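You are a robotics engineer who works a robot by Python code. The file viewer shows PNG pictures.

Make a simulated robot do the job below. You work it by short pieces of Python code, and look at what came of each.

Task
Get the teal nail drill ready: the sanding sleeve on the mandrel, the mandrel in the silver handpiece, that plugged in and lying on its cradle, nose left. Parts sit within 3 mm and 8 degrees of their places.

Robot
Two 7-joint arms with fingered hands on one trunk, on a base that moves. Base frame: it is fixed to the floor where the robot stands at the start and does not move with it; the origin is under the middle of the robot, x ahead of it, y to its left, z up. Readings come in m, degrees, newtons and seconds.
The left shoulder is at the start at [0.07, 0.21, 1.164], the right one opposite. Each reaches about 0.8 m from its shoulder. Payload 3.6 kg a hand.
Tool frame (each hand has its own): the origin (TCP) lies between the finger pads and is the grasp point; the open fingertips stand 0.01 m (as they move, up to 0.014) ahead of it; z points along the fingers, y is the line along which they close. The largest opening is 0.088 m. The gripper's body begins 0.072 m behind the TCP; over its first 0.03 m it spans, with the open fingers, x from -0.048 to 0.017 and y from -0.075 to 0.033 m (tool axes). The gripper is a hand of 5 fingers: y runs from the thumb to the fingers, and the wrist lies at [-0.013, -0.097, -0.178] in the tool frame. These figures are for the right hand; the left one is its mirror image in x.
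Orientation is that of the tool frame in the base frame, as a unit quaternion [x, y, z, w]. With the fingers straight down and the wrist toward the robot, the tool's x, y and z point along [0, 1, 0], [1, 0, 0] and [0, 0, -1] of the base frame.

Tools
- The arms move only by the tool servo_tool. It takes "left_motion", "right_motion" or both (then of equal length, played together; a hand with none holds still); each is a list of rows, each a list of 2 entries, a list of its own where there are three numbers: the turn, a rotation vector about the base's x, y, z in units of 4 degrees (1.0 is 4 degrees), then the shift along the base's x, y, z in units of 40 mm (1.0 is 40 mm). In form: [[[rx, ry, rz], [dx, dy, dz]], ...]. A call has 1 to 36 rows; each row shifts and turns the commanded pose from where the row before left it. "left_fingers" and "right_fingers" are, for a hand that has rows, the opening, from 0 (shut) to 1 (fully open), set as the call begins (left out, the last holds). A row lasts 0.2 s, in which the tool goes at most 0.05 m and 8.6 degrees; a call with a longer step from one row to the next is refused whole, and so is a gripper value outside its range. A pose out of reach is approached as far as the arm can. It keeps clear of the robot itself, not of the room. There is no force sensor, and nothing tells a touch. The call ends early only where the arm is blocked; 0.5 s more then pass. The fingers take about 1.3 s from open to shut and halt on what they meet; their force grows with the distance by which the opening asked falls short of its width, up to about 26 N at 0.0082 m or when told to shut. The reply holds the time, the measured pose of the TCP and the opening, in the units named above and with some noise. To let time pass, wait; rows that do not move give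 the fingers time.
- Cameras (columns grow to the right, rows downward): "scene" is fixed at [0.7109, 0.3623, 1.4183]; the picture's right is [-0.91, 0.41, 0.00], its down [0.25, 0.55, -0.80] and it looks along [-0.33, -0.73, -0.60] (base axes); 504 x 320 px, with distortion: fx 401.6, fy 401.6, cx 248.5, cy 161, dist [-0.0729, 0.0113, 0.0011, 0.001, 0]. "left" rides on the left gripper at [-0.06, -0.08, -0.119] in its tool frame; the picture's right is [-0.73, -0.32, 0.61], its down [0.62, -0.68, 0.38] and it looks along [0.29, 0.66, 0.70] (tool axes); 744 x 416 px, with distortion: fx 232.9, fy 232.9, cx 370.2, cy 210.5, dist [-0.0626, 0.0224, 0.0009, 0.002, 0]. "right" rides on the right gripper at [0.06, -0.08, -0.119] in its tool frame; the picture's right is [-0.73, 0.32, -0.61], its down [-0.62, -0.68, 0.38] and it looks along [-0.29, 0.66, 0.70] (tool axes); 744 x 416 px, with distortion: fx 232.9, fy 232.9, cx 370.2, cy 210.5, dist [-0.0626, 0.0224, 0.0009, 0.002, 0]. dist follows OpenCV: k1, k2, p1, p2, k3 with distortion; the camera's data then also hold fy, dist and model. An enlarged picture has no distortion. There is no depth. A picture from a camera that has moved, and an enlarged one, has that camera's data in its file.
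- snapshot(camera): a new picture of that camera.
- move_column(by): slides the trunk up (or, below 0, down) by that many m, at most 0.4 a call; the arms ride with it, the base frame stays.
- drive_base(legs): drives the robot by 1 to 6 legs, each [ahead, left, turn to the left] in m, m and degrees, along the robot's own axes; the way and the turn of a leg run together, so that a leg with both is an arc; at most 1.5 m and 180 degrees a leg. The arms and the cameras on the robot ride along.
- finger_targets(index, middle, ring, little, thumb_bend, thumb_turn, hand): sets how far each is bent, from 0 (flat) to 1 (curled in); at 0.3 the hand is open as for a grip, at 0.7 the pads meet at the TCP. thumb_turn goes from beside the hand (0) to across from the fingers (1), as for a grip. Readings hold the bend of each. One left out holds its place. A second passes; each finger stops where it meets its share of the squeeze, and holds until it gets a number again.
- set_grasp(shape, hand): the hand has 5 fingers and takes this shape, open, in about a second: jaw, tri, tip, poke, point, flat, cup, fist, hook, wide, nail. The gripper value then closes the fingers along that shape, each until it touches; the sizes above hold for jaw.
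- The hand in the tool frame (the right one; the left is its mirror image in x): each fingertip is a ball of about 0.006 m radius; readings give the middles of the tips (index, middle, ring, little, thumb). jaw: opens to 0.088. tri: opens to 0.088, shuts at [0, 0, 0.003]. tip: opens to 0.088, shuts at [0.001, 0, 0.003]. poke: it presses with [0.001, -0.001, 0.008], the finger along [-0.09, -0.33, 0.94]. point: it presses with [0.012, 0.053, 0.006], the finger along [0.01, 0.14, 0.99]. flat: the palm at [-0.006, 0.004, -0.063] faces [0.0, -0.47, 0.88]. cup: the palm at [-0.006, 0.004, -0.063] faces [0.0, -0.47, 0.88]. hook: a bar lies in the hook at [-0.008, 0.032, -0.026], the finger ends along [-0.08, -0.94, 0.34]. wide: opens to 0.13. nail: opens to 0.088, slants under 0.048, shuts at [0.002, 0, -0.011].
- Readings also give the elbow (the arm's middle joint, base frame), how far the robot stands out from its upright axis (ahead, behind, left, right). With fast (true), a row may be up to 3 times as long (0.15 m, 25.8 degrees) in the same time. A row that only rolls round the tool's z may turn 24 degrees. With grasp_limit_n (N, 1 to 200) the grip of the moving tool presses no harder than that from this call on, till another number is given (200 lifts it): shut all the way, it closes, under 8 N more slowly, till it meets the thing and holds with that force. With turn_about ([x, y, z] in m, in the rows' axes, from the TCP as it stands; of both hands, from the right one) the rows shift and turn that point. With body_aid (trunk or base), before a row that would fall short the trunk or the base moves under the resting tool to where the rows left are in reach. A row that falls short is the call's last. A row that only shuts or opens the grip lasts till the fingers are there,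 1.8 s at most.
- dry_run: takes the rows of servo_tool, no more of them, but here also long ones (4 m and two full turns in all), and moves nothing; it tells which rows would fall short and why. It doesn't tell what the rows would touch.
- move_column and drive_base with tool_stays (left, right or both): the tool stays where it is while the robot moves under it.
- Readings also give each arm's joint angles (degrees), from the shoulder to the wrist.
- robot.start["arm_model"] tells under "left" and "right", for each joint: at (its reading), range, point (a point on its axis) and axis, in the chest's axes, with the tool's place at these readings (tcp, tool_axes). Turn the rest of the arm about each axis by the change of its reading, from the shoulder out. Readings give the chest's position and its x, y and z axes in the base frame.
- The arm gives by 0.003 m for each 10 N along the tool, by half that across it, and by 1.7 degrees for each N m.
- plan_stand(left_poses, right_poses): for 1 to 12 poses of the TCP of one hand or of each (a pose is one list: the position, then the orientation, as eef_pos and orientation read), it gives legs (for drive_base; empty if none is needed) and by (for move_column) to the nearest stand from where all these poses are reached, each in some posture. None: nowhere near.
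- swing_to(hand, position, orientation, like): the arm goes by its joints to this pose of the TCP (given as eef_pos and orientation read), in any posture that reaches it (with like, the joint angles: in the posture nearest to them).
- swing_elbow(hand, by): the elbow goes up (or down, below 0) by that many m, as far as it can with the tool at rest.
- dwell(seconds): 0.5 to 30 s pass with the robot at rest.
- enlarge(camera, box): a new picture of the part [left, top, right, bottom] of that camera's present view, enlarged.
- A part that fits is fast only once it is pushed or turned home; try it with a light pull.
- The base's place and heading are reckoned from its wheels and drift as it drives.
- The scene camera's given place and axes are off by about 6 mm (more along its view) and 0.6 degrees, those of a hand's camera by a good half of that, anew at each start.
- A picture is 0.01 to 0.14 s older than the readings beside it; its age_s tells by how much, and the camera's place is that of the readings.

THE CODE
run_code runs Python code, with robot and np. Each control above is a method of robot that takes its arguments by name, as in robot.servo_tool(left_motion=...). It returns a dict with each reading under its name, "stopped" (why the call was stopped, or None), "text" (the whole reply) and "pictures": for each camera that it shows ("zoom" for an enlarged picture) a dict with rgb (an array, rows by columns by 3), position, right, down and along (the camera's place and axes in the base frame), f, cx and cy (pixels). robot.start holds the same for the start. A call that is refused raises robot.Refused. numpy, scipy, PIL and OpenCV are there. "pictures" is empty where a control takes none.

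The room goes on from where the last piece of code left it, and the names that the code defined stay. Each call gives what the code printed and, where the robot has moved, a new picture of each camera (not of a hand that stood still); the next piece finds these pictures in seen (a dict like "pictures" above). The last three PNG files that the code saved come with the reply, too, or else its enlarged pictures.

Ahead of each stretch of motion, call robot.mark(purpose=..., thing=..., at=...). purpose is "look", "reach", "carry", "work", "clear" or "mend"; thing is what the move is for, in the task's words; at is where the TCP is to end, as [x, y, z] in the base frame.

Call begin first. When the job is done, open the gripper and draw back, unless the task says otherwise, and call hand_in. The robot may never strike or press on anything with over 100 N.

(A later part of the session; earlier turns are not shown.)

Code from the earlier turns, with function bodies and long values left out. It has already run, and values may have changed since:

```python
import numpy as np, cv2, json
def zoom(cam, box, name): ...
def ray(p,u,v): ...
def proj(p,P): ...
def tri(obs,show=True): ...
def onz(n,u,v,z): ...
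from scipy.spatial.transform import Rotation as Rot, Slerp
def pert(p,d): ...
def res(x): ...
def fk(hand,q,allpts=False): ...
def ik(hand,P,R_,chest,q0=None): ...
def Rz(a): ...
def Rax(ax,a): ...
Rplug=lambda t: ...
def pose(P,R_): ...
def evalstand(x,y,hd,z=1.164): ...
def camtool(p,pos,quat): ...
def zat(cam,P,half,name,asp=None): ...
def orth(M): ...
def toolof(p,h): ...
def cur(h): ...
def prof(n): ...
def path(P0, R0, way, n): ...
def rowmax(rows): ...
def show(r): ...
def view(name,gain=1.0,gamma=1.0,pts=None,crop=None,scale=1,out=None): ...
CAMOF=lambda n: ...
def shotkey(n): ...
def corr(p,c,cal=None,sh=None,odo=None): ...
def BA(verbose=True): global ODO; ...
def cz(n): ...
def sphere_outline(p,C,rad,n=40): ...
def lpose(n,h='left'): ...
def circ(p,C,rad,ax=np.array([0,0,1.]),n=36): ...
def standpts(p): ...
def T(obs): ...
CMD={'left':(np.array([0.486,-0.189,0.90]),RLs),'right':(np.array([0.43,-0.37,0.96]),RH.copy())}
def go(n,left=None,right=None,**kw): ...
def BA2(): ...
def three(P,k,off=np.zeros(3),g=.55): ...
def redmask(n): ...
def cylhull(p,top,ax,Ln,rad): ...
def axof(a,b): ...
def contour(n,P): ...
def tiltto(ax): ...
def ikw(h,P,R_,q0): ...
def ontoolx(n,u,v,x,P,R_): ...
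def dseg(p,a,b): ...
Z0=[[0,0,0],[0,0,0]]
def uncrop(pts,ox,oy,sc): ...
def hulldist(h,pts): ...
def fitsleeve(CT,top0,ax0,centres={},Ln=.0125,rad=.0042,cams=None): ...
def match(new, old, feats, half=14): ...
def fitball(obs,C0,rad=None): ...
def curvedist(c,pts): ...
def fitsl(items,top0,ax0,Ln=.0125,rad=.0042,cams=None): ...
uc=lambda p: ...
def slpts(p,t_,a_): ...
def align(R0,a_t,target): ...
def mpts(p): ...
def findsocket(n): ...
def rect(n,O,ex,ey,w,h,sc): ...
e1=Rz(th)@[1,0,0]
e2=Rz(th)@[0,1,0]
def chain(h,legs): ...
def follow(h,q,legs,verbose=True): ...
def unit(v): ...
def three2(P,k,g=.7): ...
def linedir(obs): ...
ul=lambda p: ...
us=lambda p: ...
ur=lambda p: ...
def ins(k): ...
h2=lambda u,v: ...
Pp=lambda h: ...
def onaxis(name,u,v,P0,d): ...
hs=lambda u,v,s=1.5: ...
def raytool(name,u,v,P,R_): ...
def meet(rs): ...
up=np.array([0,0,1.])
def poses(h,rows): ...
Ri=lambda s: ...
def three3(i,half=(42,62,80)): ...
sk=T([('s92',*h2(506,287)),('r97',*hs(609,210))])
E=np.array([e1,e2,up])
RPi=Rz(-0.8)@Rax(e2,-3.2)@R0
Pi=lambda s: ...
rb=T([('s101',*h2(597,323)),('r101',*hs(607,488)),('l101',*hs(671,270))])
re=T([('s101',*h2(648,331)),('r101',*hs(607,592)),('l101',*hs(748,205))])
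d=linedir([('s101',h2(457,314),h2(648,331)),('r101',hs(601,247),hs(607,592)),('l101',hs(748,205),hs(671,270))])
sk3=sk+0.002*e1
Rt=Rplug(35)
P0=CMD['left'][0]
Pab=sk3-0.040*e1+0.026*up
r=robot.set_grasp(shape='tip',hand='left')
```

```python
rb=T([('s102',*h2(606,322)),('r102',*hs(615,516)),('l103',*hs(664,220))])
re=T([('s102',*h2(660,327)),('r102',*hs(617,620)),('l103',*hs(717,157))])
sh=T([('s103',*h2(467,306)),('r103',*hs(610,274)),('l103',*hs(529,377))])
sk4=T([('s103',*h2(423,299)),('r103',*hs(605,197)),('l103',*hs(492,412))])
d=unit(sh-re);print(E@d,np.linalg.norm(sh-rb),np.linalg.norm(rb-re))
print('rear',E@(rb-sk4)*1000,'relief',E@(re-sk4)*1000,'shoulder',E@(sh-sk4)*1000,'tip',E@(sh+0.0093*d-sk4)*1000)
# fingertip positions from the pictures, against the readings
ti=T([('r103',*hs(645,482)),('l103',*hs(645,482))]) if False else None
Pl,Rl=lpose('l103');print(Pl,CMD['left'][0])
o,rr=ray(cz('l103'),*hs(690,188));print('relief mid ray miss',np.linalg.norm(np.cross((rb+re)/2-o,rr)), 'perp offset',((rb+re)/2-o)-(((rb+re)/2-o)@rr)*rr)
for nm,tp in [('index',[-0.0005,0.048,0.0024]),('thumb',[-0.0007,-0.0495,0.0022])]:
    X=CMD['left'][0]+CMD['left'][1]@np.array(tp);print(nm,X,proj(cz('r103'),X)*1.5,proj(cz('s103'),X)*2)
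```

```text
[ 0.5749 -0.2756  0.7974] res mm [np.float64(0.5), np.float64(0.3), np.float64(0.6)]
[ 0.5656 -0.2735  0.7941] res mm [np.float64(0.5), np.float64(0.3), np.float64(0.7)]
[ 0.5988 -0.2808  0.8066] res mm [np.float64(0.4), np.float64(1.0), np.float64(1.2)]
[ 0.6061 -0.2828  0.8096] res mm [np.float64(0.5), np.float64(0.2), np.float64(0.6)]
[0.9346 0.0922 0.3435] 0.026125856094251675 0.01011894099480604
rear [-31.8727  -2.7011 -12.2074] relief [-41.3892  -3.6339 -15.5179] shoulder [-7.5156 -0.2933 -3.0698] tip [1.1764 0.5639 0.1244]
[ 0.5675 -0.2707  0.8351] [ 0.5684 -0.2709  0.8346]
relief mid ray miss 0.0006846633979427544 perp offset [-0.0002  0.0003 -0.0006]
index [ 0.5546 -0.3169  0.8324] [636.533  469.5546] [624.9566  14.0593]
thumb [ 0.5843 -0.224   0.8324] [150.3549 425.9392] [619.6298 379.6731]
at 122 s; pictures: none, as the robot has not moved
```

```python
dpl=d.copy();RB=rb.copy();TIP=sh+0.0093*d
Rq=Rz(5.6)@Rplug(42);cT=np.array([-0.0005,0,0.003])
C=RB-0.0068*dpl;Pq=C-Rq@cT;print(C,Pq)
print('cam',Pq+Rq@np.array([-0.06,-0.08,-0.119]))
print(robot.dry_run(left_motion=chain('left',[(6,[(Pq+0.016*up-0.004*e1,Rq),(Pq,Rq)])]))['text'][:200])
robot.mark(purpose='mend',thing='plug',at=list(map(float,Pq)))
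r=go(7,left=[(Pq+0.016*up-0.004*e1,Rq),(Pq,Rq)],left_fingers=0.22,grasp_limit_n=6)
def three4(i):
    zat('scene',sk4-0.022*e1,42,f's{i}');zat('right',sk4-0.022*e1,62,f'r{i}');zat('left',sk4-0.028*e1-0.005*up,80,f'l{i}')
    view(f's{i}',1.3,0.7,scale=2);view(f'r{i}',1.5,0.7,scale=1.5);view(f'l{i}',1.5,0.6,scale=1.5)
three4(104);print(cur('left')[0])
```

```text
[ 0.5687 -0.2742  0.7951] [ 0.5671 -0.2739  0.7977]
cam [ 0.4627 -0.1692  0.8459]
every row is in reach
left fingertips at the last pose, as now bent (base frame): [[0.557, -0.32, 0.796], [0.547, -0.266, 0.832], [0.552, -0.264, 0.848], [0.556, -0.264, 0.857], [0.578, -0.224, 0.798]
left max row [0.0097 2.9131]
stopped None t 126.4
left [0.5657, -0.2735, 0.7984] [0.928, -0.101, 0.357, 0.038] gap 0.0178 q [95.0, 6.3, -142.2, 87.6, -10.7, -26.6, 77.1] 
   tips [[0.0, 0.0156, 0.0041], [0.0072, -0.0027, -0.0387], [0.0213, -0.0057, -0.0477], [0.031, -0.0066, -0.0517], [0.0, -0.0154, 0.0034]] [0.6, 0.93, 0.95, 0.96, 0.62, 1.0]
right [0.565, -0.3841, 0.914] [0.572, 0.416, 0.573, -0.415] gap 0.0174 q [51.8, 44.6, -75.3, 69.6, 13.5, 34.4, 140.0] 
   tips [[0.0067, 0.014, 0.0043], [-0.0068, 0.0136, 0.0032], [-0.0206, -0.0033, -0.055], [-0.0311, -0.0042, -0.059], [-0.0002, -0.0155, 0.0023]] [0.63, 0.64, 1.0, 1.0, 0.61, 1.0]
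chest [0.0279, -0.0651, 1.1597]
[ 0.5654 -0.2738  0.7984]
at 126 s; pictures: scene, left, s104v.png, r104v.png, l104v.png
```

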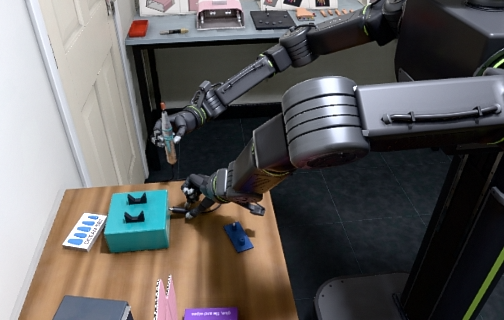

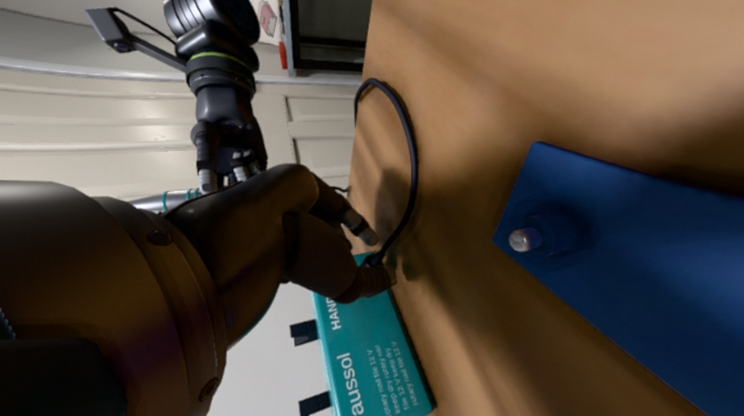

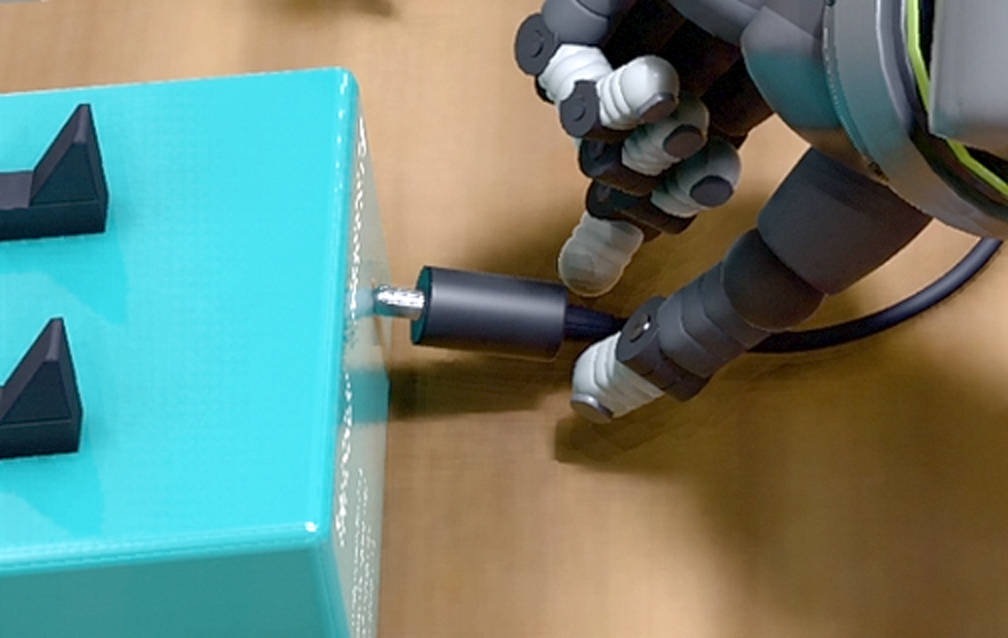

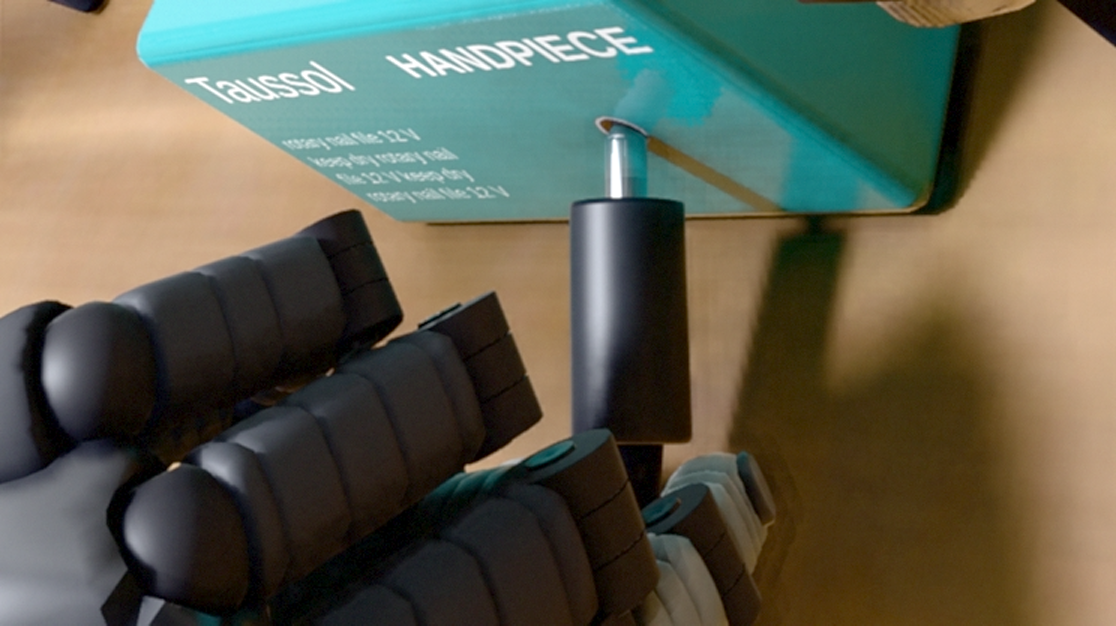

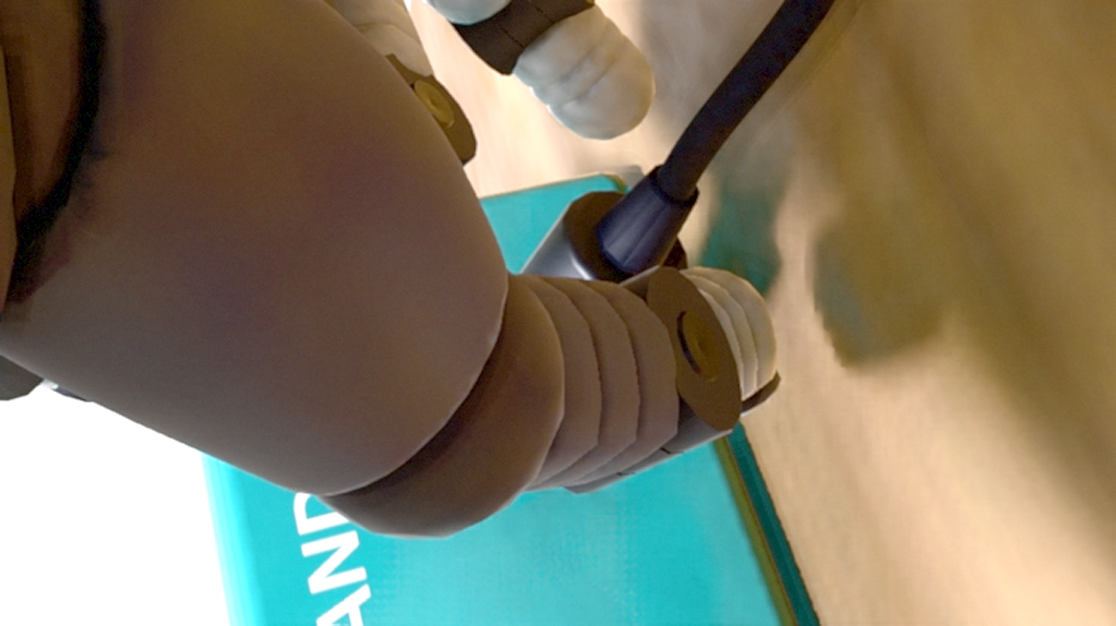

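```python
ti=T([('s104',*h2(588,266)),('l104',*hs(604,90)),('r104',*hs(713,503))])
tt_=T([('s104',*h2(603,388)),('l104',*hs(716,332))])
rb2=T([('s104',*h2(560,322)),('r104',*hs(633,440)),('l104',*hs(628,243))])
re2=T([('s104',*h2(611,327)),('l104',*hs(676,188))])
lat=unit(np.cross(up,dpl));nrm=np.cross(dpl,lat);Fm=np.array([dpl,lat,nrm])
print('index',Fm@(ti-rb2)*1000,'thumb',Fm@(tt_-rb2)*1000,'relief end',Fm@(re2-rb2)*1000,'old',Fm@(RB-rb2)*1000)
for tp in ([0,0.0156,0.0035],[0,-0.0154,0.003]): print(Fm@(np.array([0.5656,-0.2736,0.7984])+Rq@np.array(tp)-RB)*1000)
```

```text
[ 0.5651 -0.2889  0.7959] res mm [np.float64(0.1), np.float64(0.3), np.float64(0.3)]
[ 0.5717 -0.259   0.7945] res mm [np.float64(0.7), np.float64(0.7)]
[ 0.5747 -0.2757  0.7972] res mm [np.float64(0.4), np.float64(0.2), np.float64(0.3)]
[ 0.5657 -0.2733  0.7939] res mm [np.float64(0.0), np.float64(0.0)]
index [ -6.5582 -14.9166   1.0226] thumb [-6.9883 15.6513 -0.3064] relief end [-9.8666  0.4532  0.1148] old [0.2618 0.1642 0.1594]
[ -7.2873 -15.6568   0.9367]
[-7.4575 15.3434  1.3946]
at 126 s; pictures: none, as the robot has not moved
```

```python
robot.mark(purpose='mend',thing='plug',at=list(map(float,Pq)))
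r=robot.servo_tool(left_motion=[Z0],left_fingers=0.04,grasp_limit_n=6);show(r)
three4(105);print(cur('left')[0])
```

```text
stopped None t 127.7
left [0.566, -0.2735, 0.7985] [0.928, -0.101, 0.357, 0.038] gap 0.0032 q [95.0, 6.3, -142.2, 87.6, -10.7, -26.6, 77.1] 
   tips [[-0.0018, 0.0065, 0.003], [0.0071, -0.0037, -0.044], [0.0207, -0.0067, -0.0501], [0.0309, -0.0065, -0.0556], [-0.0013, -0.0096, 0.0022]] [0.69, 0.96, 0.98, 0.99, 0.67, 1.0]
right [0.5651, -0.3844, 0.9141] [0.572, 0.416, 0.573, -0.415] gap 0.0174 q [51.9, 44.6, -75.3, 69.6, 13.5, 34.4, 140.0] 
   tips [[0.0067, 0.014, 0.0043], [-0.0071, 0.0131, 0.0034], [-0.0206, -0.0033, -0.055], [-0.0311, -0.0042, -0.059], [-0.0002, -0.0155, 0.0023]] [0.63, 0.64, 1.0, 1.0, 0.61, 1.0]
chest [0.0279, -0.0652, 1.1597]
[ 0.5656 -0.2738  0.7985]
at 128 s; pictures: scene, left, s105v.png, r105v.png, l105v.png
```

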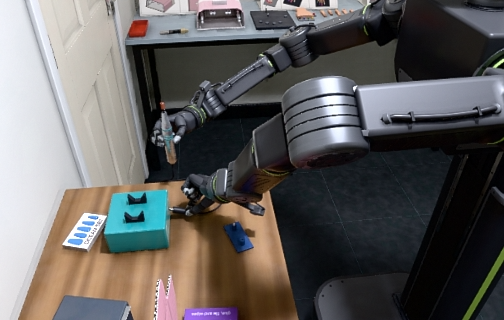

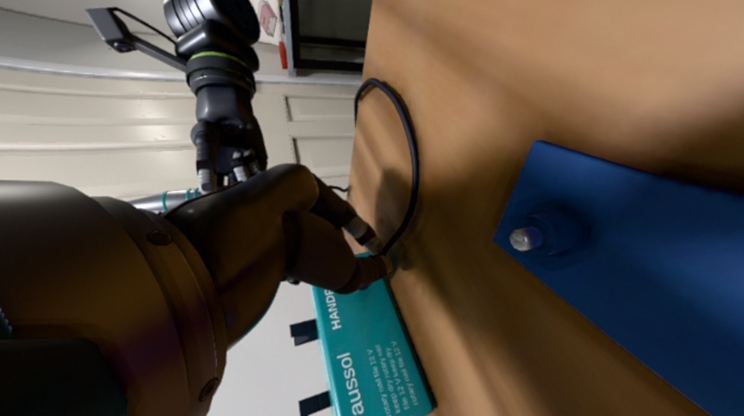

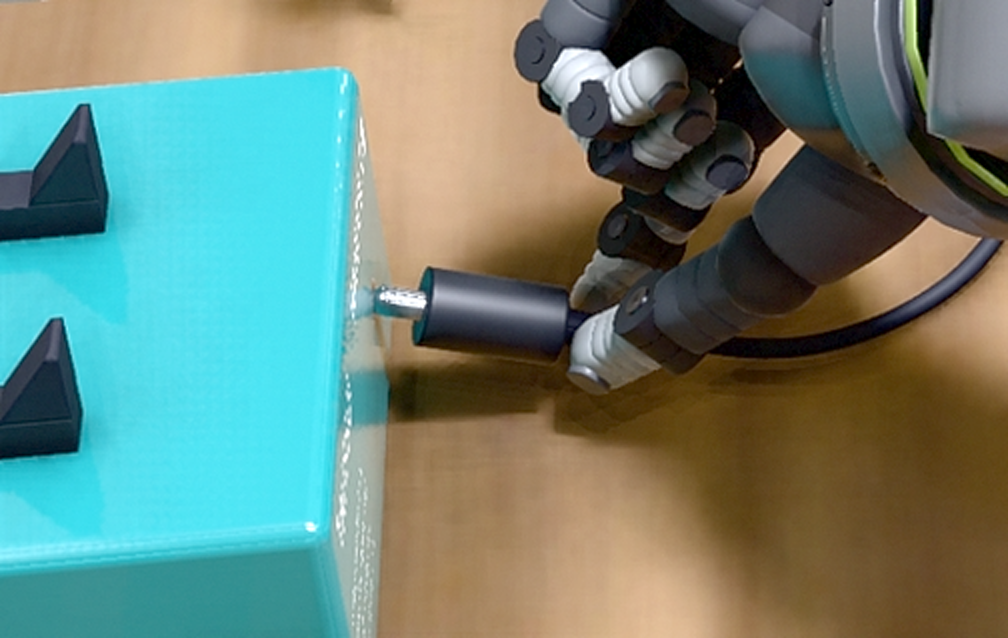

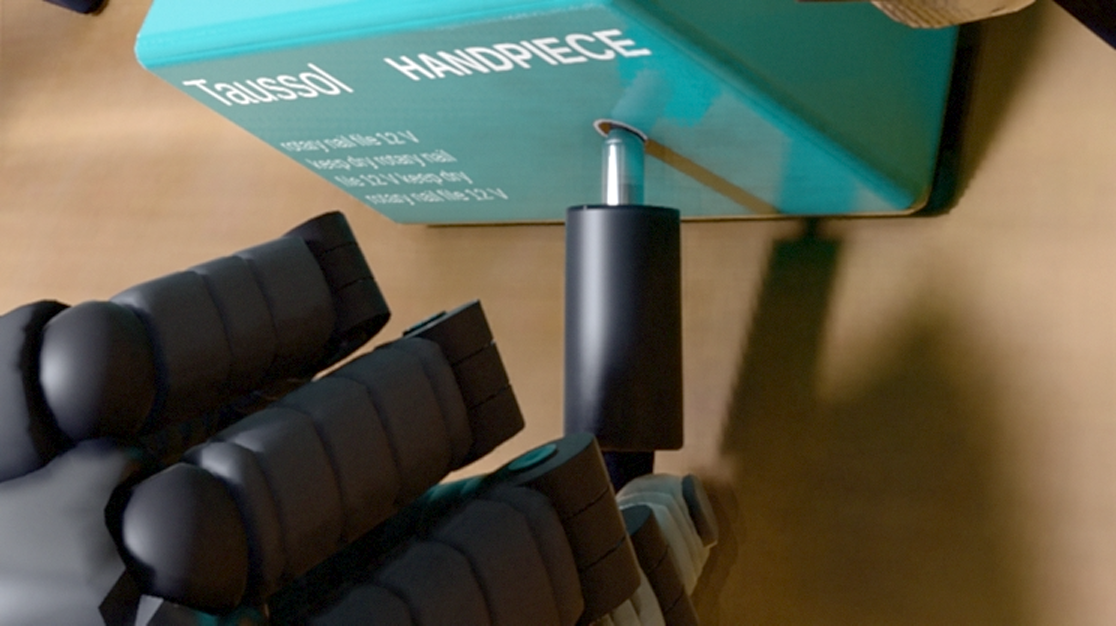

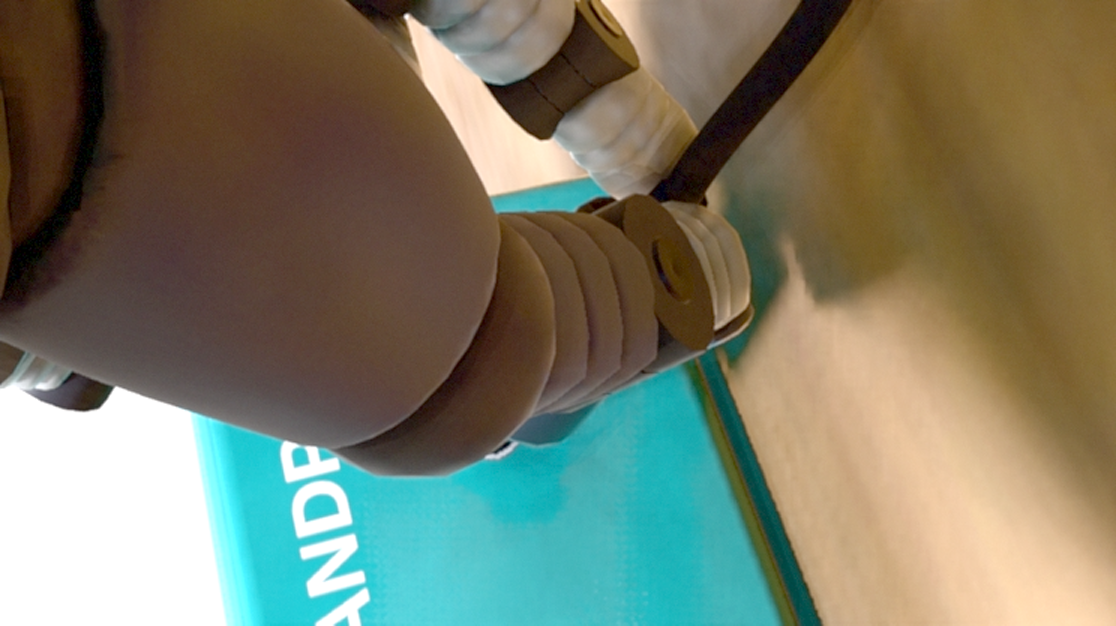

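```python
rb3=T([('s105',*h2(566,325)),('r105',*hs(624,447))]);sh3=T([('s105',*h2(422,307)),('r105',*hs(624,210))]);skr=T([('s105',*h2(375,299)),('r105',*hs(621,131))])
d3=unit(rb3*-1+sh3);tip3=sh3+0.0093*d3;print(E@d3,E@(tip3-skr)*1000)
dcur=unit(d3+dpl);tipc=sk4+(tip3-skr)
Rot_=align(np.eye(3),dcur,e1);Rl2=Rot_@Rq;tipT2=Rq.T@(tipc-Pq)
Pj=lambda s:sk4+s*e1-Rl2@tipT2
Rh=Rot.from_rotvec(0.5*Rot.from_matrix(Rot_).as_rotvec()).as_matrix()@Rq
Ph=sk4+0.0018*e1-Rh@tipT2
print(Pq,Ph,Pj(0.0025),E@(Rl2@cT+Pj(0.0025)-sk4)*1000)
robot.mark(purpose='mend',thing='plug',at=list(map(float,Pj(0.0025))))
r=go(7,left=[(Ph,Rh),(Pj(0.0025),Rl2)])
three4(106);print(cur('left')[0])
```

```text
[ 0.5742 -0.2743  0.7971] res mm [np.float64(0.5), np.float64(0.5)]
[ 0.5982 -0.2805  0.8058] res mm [np.float64(0.2), np.float64(0.2)]
[ 0.6062 -0.2825  0.8094] res mm [np.float64(0.0), np.float64(0.0)]
[0.9414 0.0551 0.3327] [ 0.5012 -0.0123 -0.4387]
[ 0.5671 -0.2739  0.7977] [ 0.5674 -0.2723  0.8052] [ 0.5683 -0.271   0.8125] [-38.8497  -0.2719  -0.1332]
left max row [0.0037 4.9991]
stopped None t 129.8
left [0.5701, -0.2702, 0.8149] [0.97, -0.144, 0.194, 0.019] gap 0.0048 q [99.5, 5.4, -143.1, 77.2, 1.7, 5.0, 77.0] 
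   tips [[-0.0016, 0.0084, 0.0038], [0.0072, -0.0028, -0.04], [0.0207, -0.0059, -0.0469], [0.0307, -0.0062, -0.052], [0.0006, -0.0075, 0.002]] [0.67, 0.93, 0.95, 0.97, 0.67, 1.0]
right [0.5651, -0.3844, 0.9141] [0.572, 0.416, 0.573, -0.415] gap 0.0174 q [51.9, 44.7, -75.3, 69.7, 13.5, 34.3, 140.0] 
   tips [[0.0067, 0.014, 0.0043], [-0.0071, 0.0131, 0.0034], [-0.0206, -0.0033, -0.055], [-0.0311, -0.0042, -0.059], [-0.0002, -0.0155, 0.0023]] [0.63, 0.64, 1.0, 1.0, 0.61, 1.0]
chest [0.029, -0.0644, 1.1597]
[ 0.5681 -0.2703  0.8139]
at 130 s; pictures: scene, left, s106v.png, r106v.png, l106v.png
```

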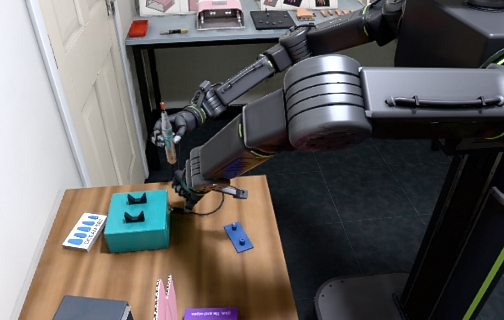

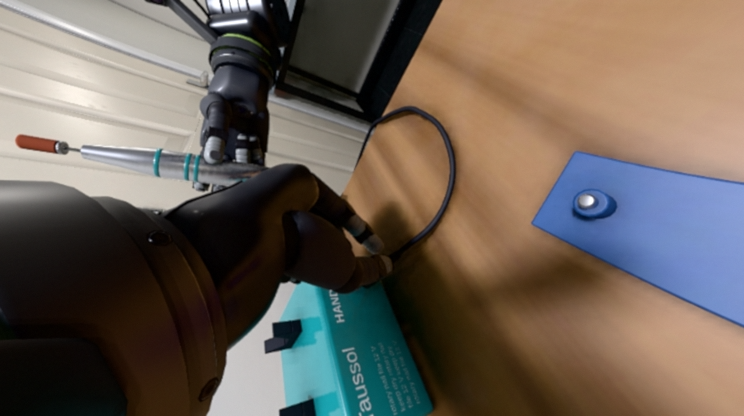

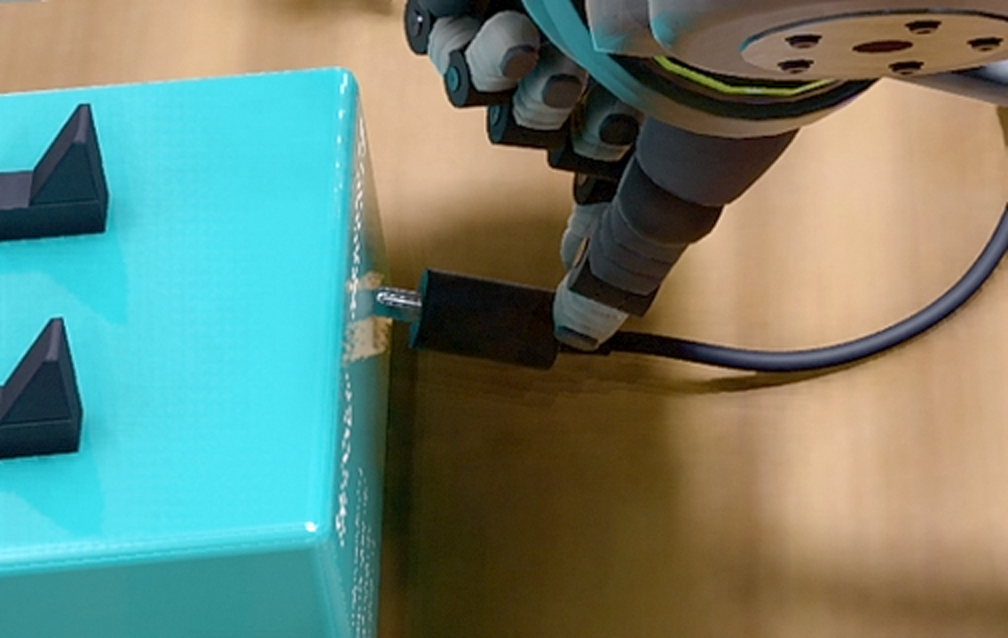

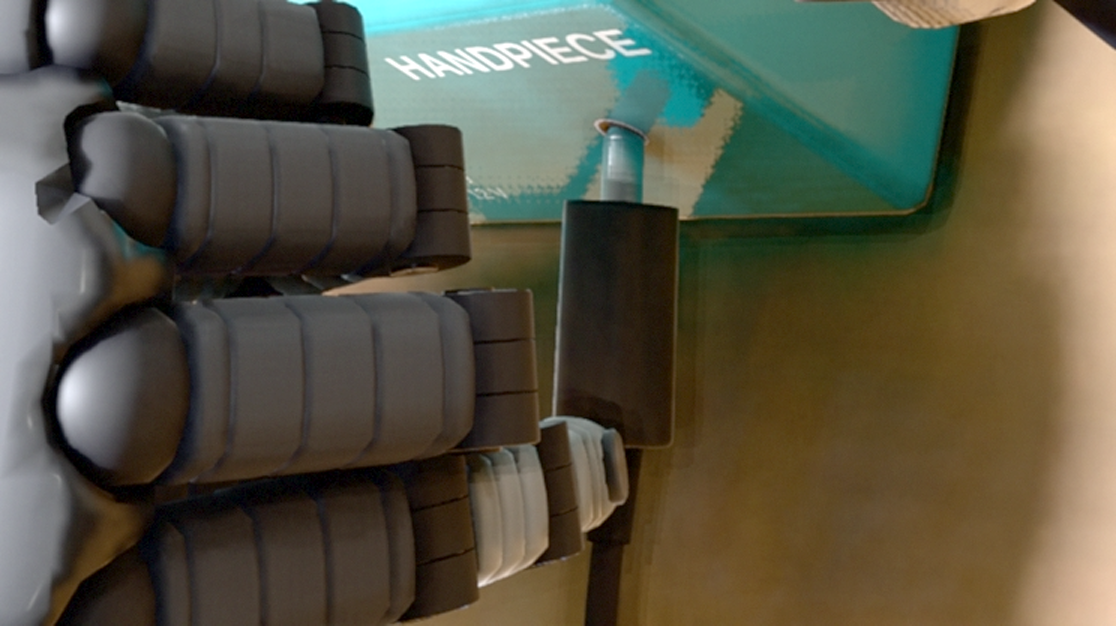

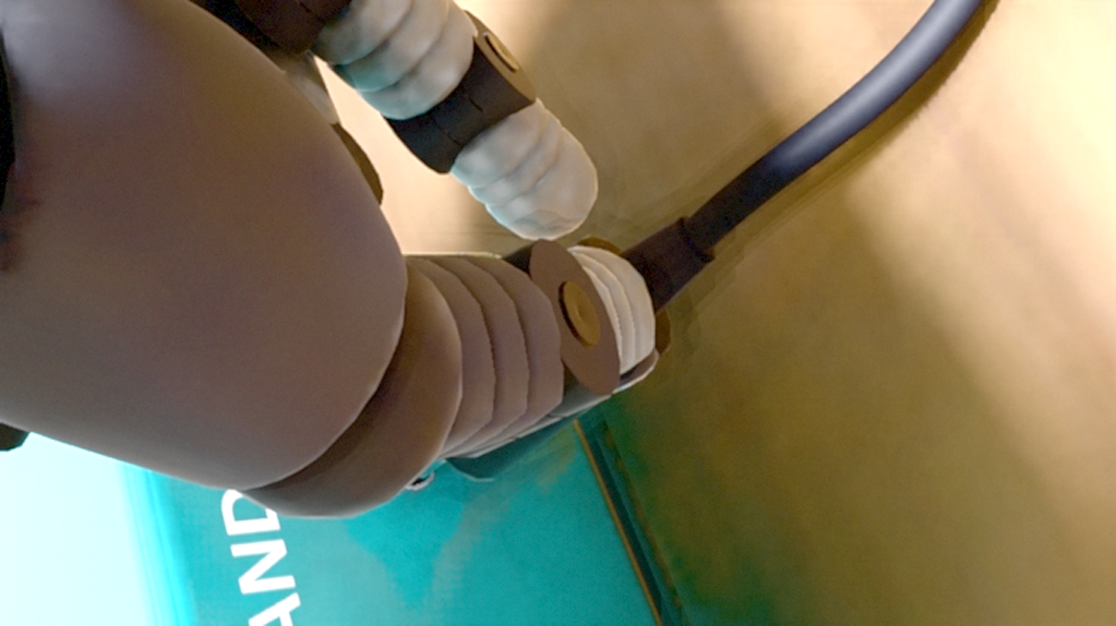

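```python
sh=T([('s106',*h2(418,309)),('r106',*hs(620,205))]);rb=T([('s106',*h2(556,330)),('r106',*hs(613,443))])
re=T([('s106',*h2(610,343)),('r106',*hs(608,540)),('l106',*hs(697,238))]);skr=T([('s106',*h2(375,299)),('r106',*hs(622,131))])
dpl=unit(sh-re);print(E@dpl,'tip',E@(sh+0.0093*dpl-skr)*1000,'rear',E@(rb-skr)*1000)
ti=T([('r106',*hs(572,475)),('l106',*hs(545,187))]);print('index',ti,Rl2.T@(ti-CMD['left'][0]))
lat=unit(np.cross(up,dpl));nrm=np.cross(dpl,lat)
C=rb-0.0072*dpl-0.0055*nrm;Pv=C-Rl2@cT;print(C,Pv,CMD['left'][0])
```

```text
[ 0.599  -0.28    0.8061] res mm [np.float64(0.2), np.float64(0.2)]
[ 0.5757 -0.2729  0.7975] res mm [np.float64(0.3), np.float64(0.3)]
[ 0.5671 -0.2695  0.7942] res mm [np.float64(0.3), np.float64(0.3), np.float64(0.5)]
[ 0.6062 -0.2827  0.8093] res mm [np.float64(0.1), np.float64(0.1)]
[ 0.9425 -0.006   0.3341] tip [ 1.0752  0.2771 -0.0682] rear [-31.9965  -0.0692 -11.7156]
[ 0.5667 -0.2784  0.8088] res mm [np.float64(0.6), np.float64(0.6)]
index [ 0.5667 -0.2784  0.8088] [-0.0008  0.0076  0.0035]
[ 0.571  -0.2713  0.79  ] [ 0.5703 -0.2712  0.7929] [ 0.5683 -0.271   0.8125]
at 130 s; pictures: none, as the robot has not moved
```

```python
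Pv=Pv+np.array([-0.0003,-0.0003,-0.0005])
robot.mark(purpose='mend',thing='plug',at=list(map(float,Pv)))
r=go(5,left=[(Pv,Rl2)],left_fingers=0.22,grasp_limit_n=7)
three4(107);print(Pv,cur('left')[0])
```

```text
left max row [0.0069 0.    ]
stopped None t 131.1
left [0.5701, -0.2725, 0.7931] [0.97, -0.145, 0.193, 0.02] gap 0.0186 q [95.9, 5.2, -142.3, 74.2, 1.0, 4.9, 75.6] 
   tips [[-0.0006, 0.0161, 0.004], [0.0072, -0.0028, -0.04], [0.0207, -0.0059, -0.0469], [0.0307, -0.0062, -0.052], [0.0, -0.0167, 0.002]] [0.61, 0.93, 0.95, 0.97, 0.61, 1.0]
right [0.5651, -0.3844, 0.9141] [0.572, 0.416, 0.573, -0.415] gap 0.0174 q [51.9, 44.7, -75.3, 69.7, 13.5, 34.3, 140.0] 
   tips [[0.0067, 0.014, 0.0043], [-0.0071, 0.0131, 0.0034], [-0.0206, -0.0033, -0.055], [-0.0311, -0.0042, -0.059], [-0.0002, -0.0155, 0.0023]] [0.63, 0.64, 1.0, 1.0, 0.61, 1.0]
chest [0.029, -0.0644, 1.1597]
[ 0.57   -0.2715  0.7924] [ 0.5685 -0.2721  0.7935]
at 131 s; pictures: scene, left, s107v.png, r107v.png, l107v.png
```

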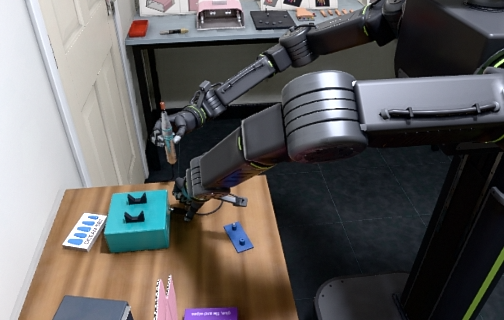

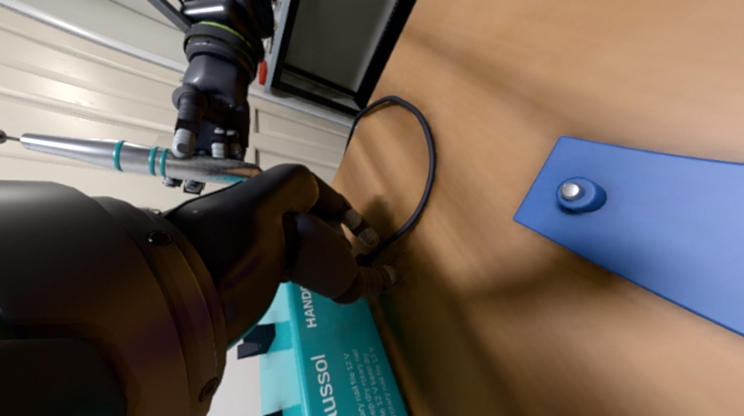

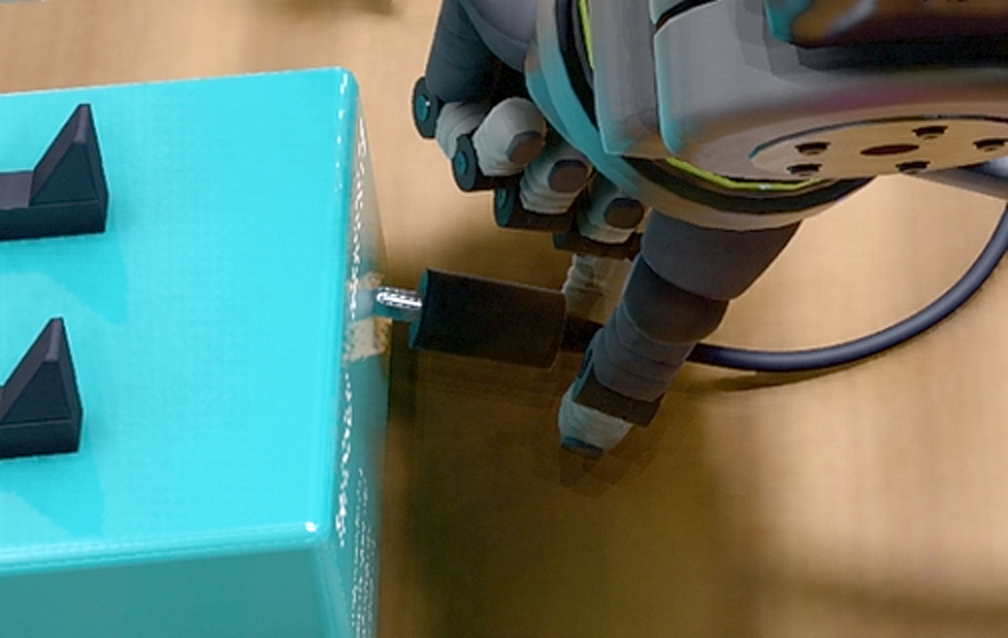

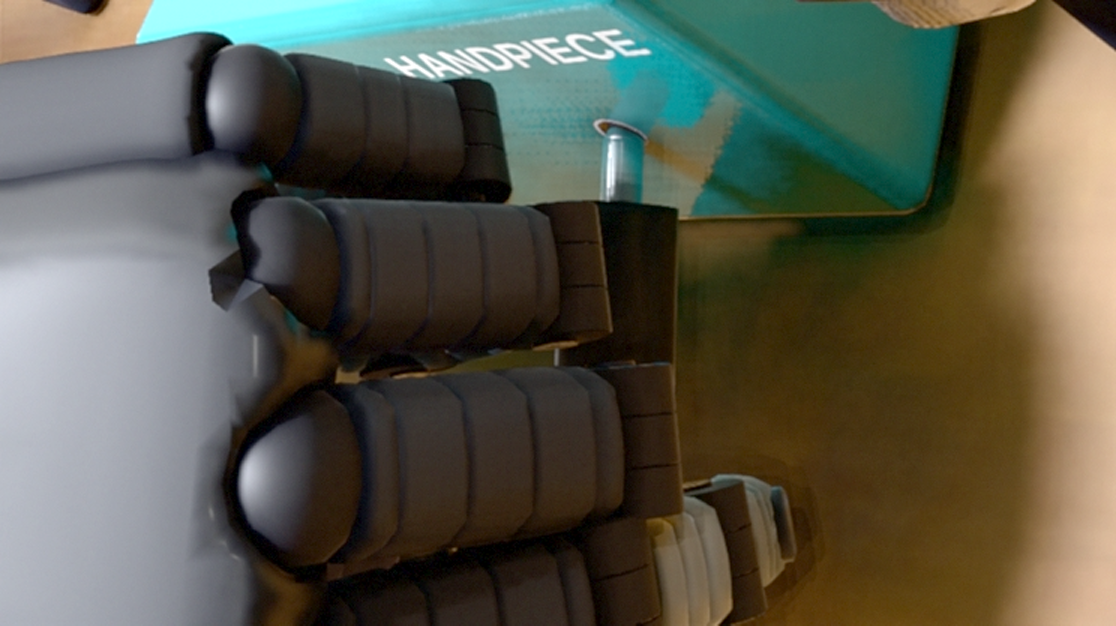

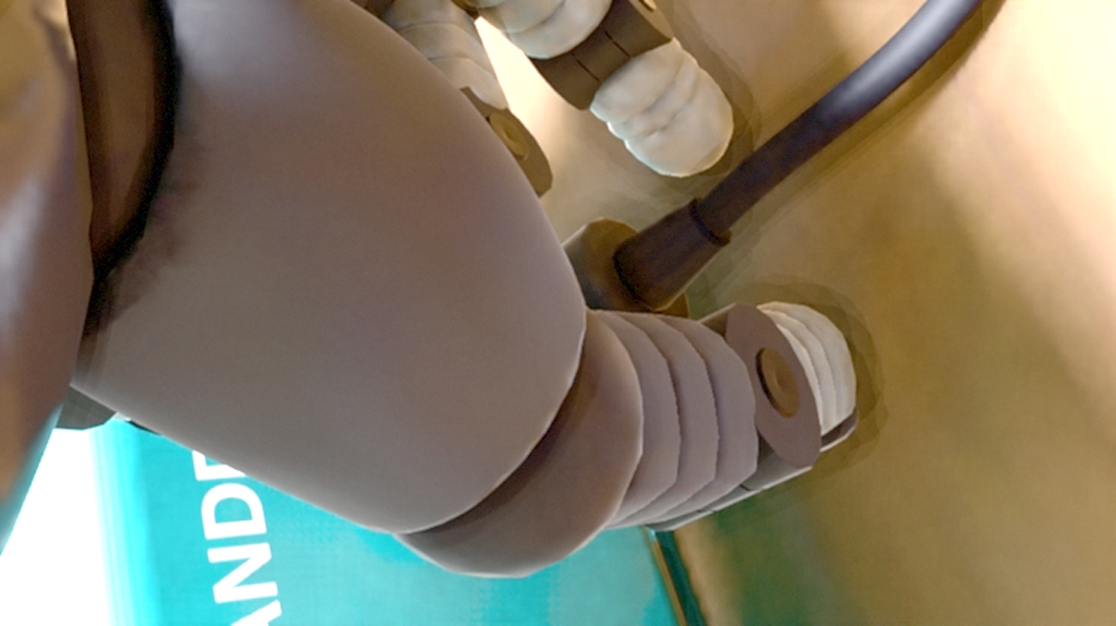

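```python
ti=T([('r107',*hs(738,528)),('l107',*hs(683,125))]);tt_=T([('s107',*h2(592,423)),('l107',*hs(797,365))])
Fm=np.array([dpl,lat,nrm]);print(Fm@(ti-rb)*1000,Fm@(tt_-rb)*1000)
mid=Fm@((ti+tt_)/2-rb)*1000
assert -8<mid[2]<-3.5 and abs(mid[1])<2.5 and -9.5<mid[0]<-5.5
robot.mark(purpose='mend',thing='plug',at=list(map(float,Pv)))
r=robot.servo_tool(left_motion=[Z0],left_fingers=0.0,grasp_limit_n=7);show(r)
three4(108);print(cur('left')[0])
```

```text
[ 0.5659 -0.2867  0.7895] res mm [np.float64(0.0), np.float64(0.0)]
[ 0.575  -0.258   0.7878] res mm [np.float64(0.8), np.float64(0.8)]
[ -7.3571 -16.2177  -5.9116] [-8.2889 13.894  -7.3866]
stopped None t 132.6
left [0.57, -0.2722, 0.7928] [0.97, -0.145, 0.193, 0.02] gap 0.0001 q [95.9, 5.2, -142.3, 74.2, 1.0, 4.9, 75.6] 
   tips [[-0.0011, 0.0023, 0.0027], [0.0069, -0.0031, -0.0425], [0.0195, -0.0068, -0.0497], [0.0298, -0.0069, -0.0549], [-0.0001, -0.0076, 0.0025]] [0.7, 0.96, 0.98, 0.98, 0.7, 1.0]
right [0.5651, -0.3843, 0.9141] [0.572, 0.416, 0.573, -0.415] gap 0.0174 q [51.9, 44.7, -75.3, 69.7, 13.5, 34.3, 140.0] 
   tips [[0.0067, 0.014, 0.0043], [-0.0071, 0.0131, 0.0034], [-0.0206, -0.0033, -0.055], [-0.0311, -0.0042, -0.059], [0.001, -0.0146, 0.0027]] [0.63, 0.64, 1.0, 1.0, 0.61, 1.0]
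chest [0.029, -0.0643, 1.1597]
[ 0.5685 -0.2719  0.7933]
at 133 s; pictures: scene, left, s108v.png, r108v.png, l108v.png
```

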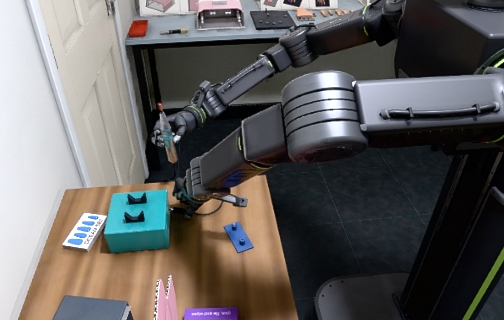

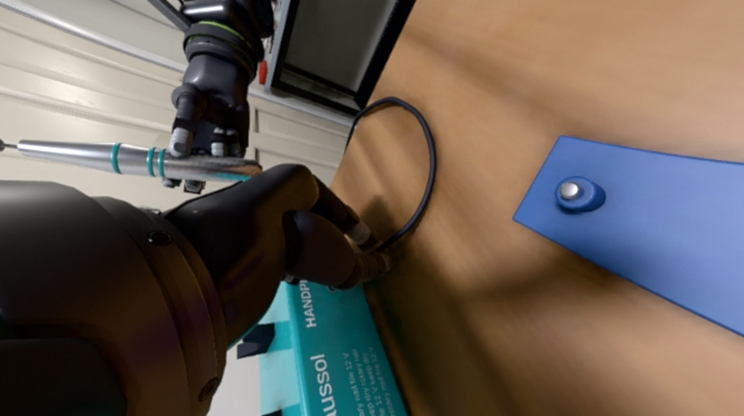

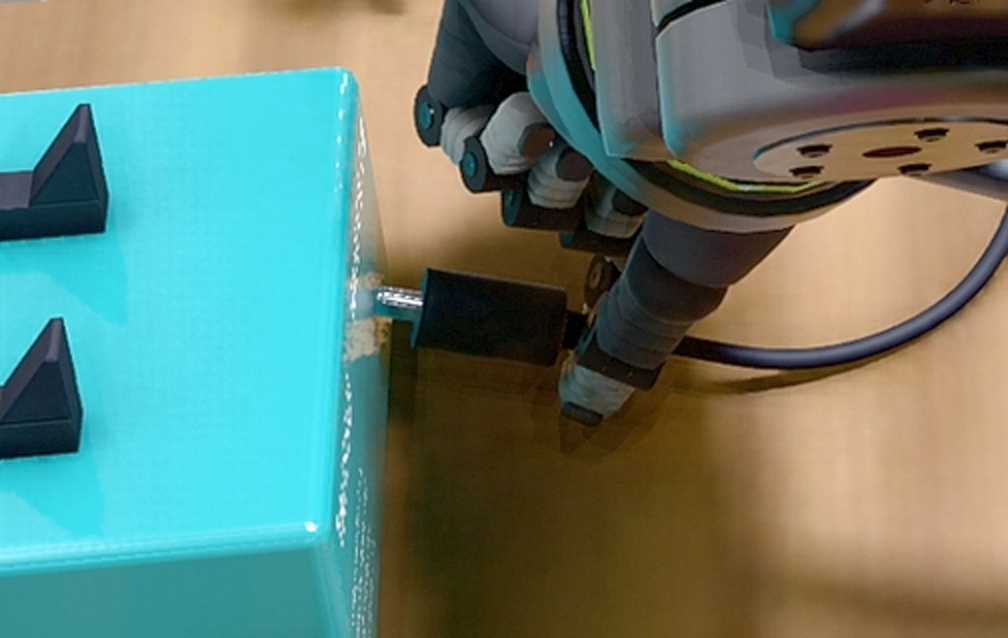

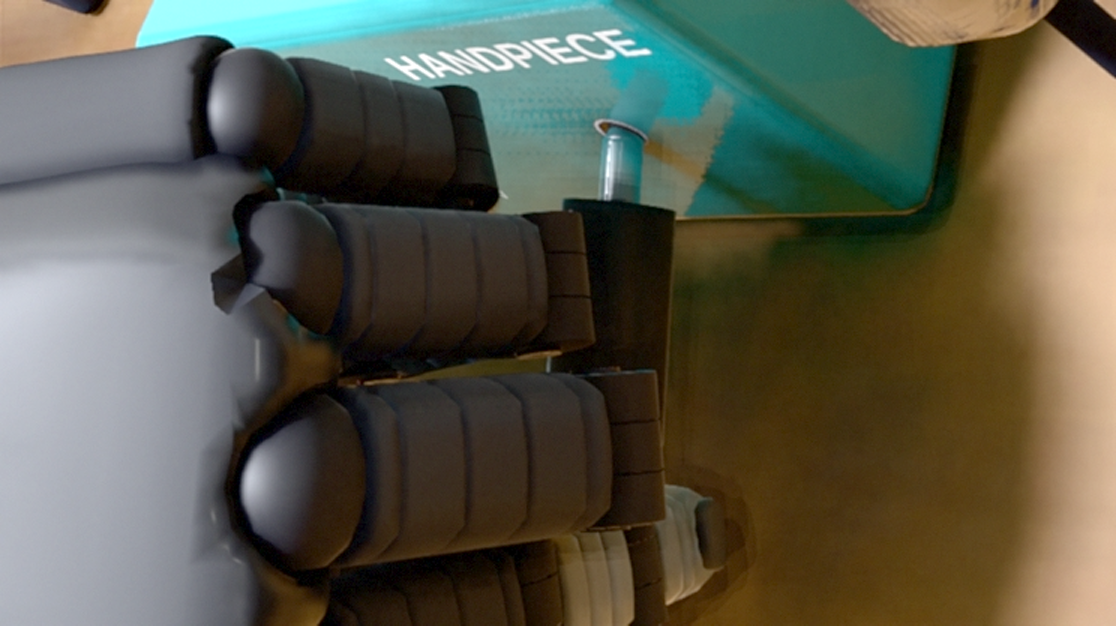

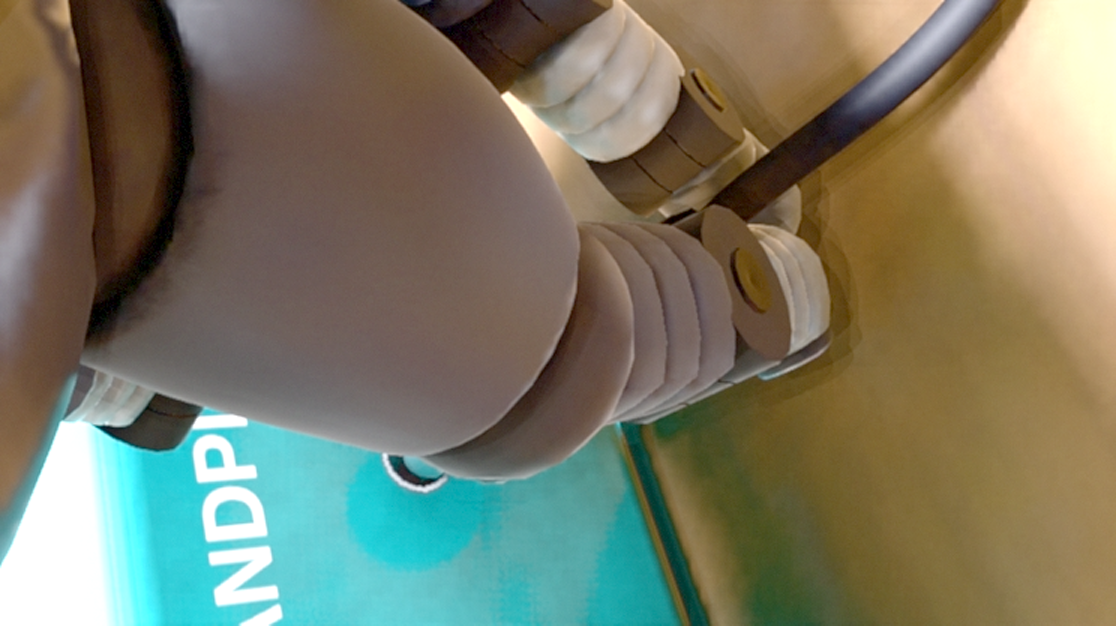

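```python
Pw=Pv-0.0022*e1-0.0008*e2+0.0126*up
robot.mark(purpose='mend',thing='plug',at=list(map(float,Pw)))
r=go(5,left=[(Pw,Rl2)])
three4(109);print(Pw,cur('left')[0])
```

```text
left max row [0.0044 0.    ]
stopped None t 134.5
left [0.5668, -0.2694, 0.8052] [0.97, -0.145, 0.192, 0.019] gap 0.0001 q [98.2, 5.4, -142.8, 76.8, 1.6, 4.4, 76.3] 
   tips [[-0.0014, 0.0019, 0.0031], [0.0068, -0.0024, -0.0467], [0.0208, -0.0047, -0.0539], [0.0292, -0.0052, -0.058], [-0.0003, -0.0087, 0.0035]] [0.7, 0.99, 1.0, 1.0, 0.7, 1.0]
right [0.5651, -0.3843, 0.9141] [0.572, 0.416, 0.573, -0.415] gap 0.0167 q [51.9, 44.7, -75.3, 69.7, 13.5, 34.3, 140.0] 
   tips [[0.0079, 0.0134, 0.0029], [-0.0085, 0.013, 0.0032], [-0.0206, -0.0033, -0.055], [-0.0311, -0.0042, -0.059], [0.001, -0.0146, 0.0027]] [0.62, 0.64, 1.0, 1.0, 0.61, 1.0]
chest [0.0291, -0.0643, 1.1597]
[ 0.5677 -0.2716  0.805 ] [ 0.5665 -0.271   0.8044]
at 135 s; pictures: scene, left, s109v.png, r109v.png, l109v.png
```

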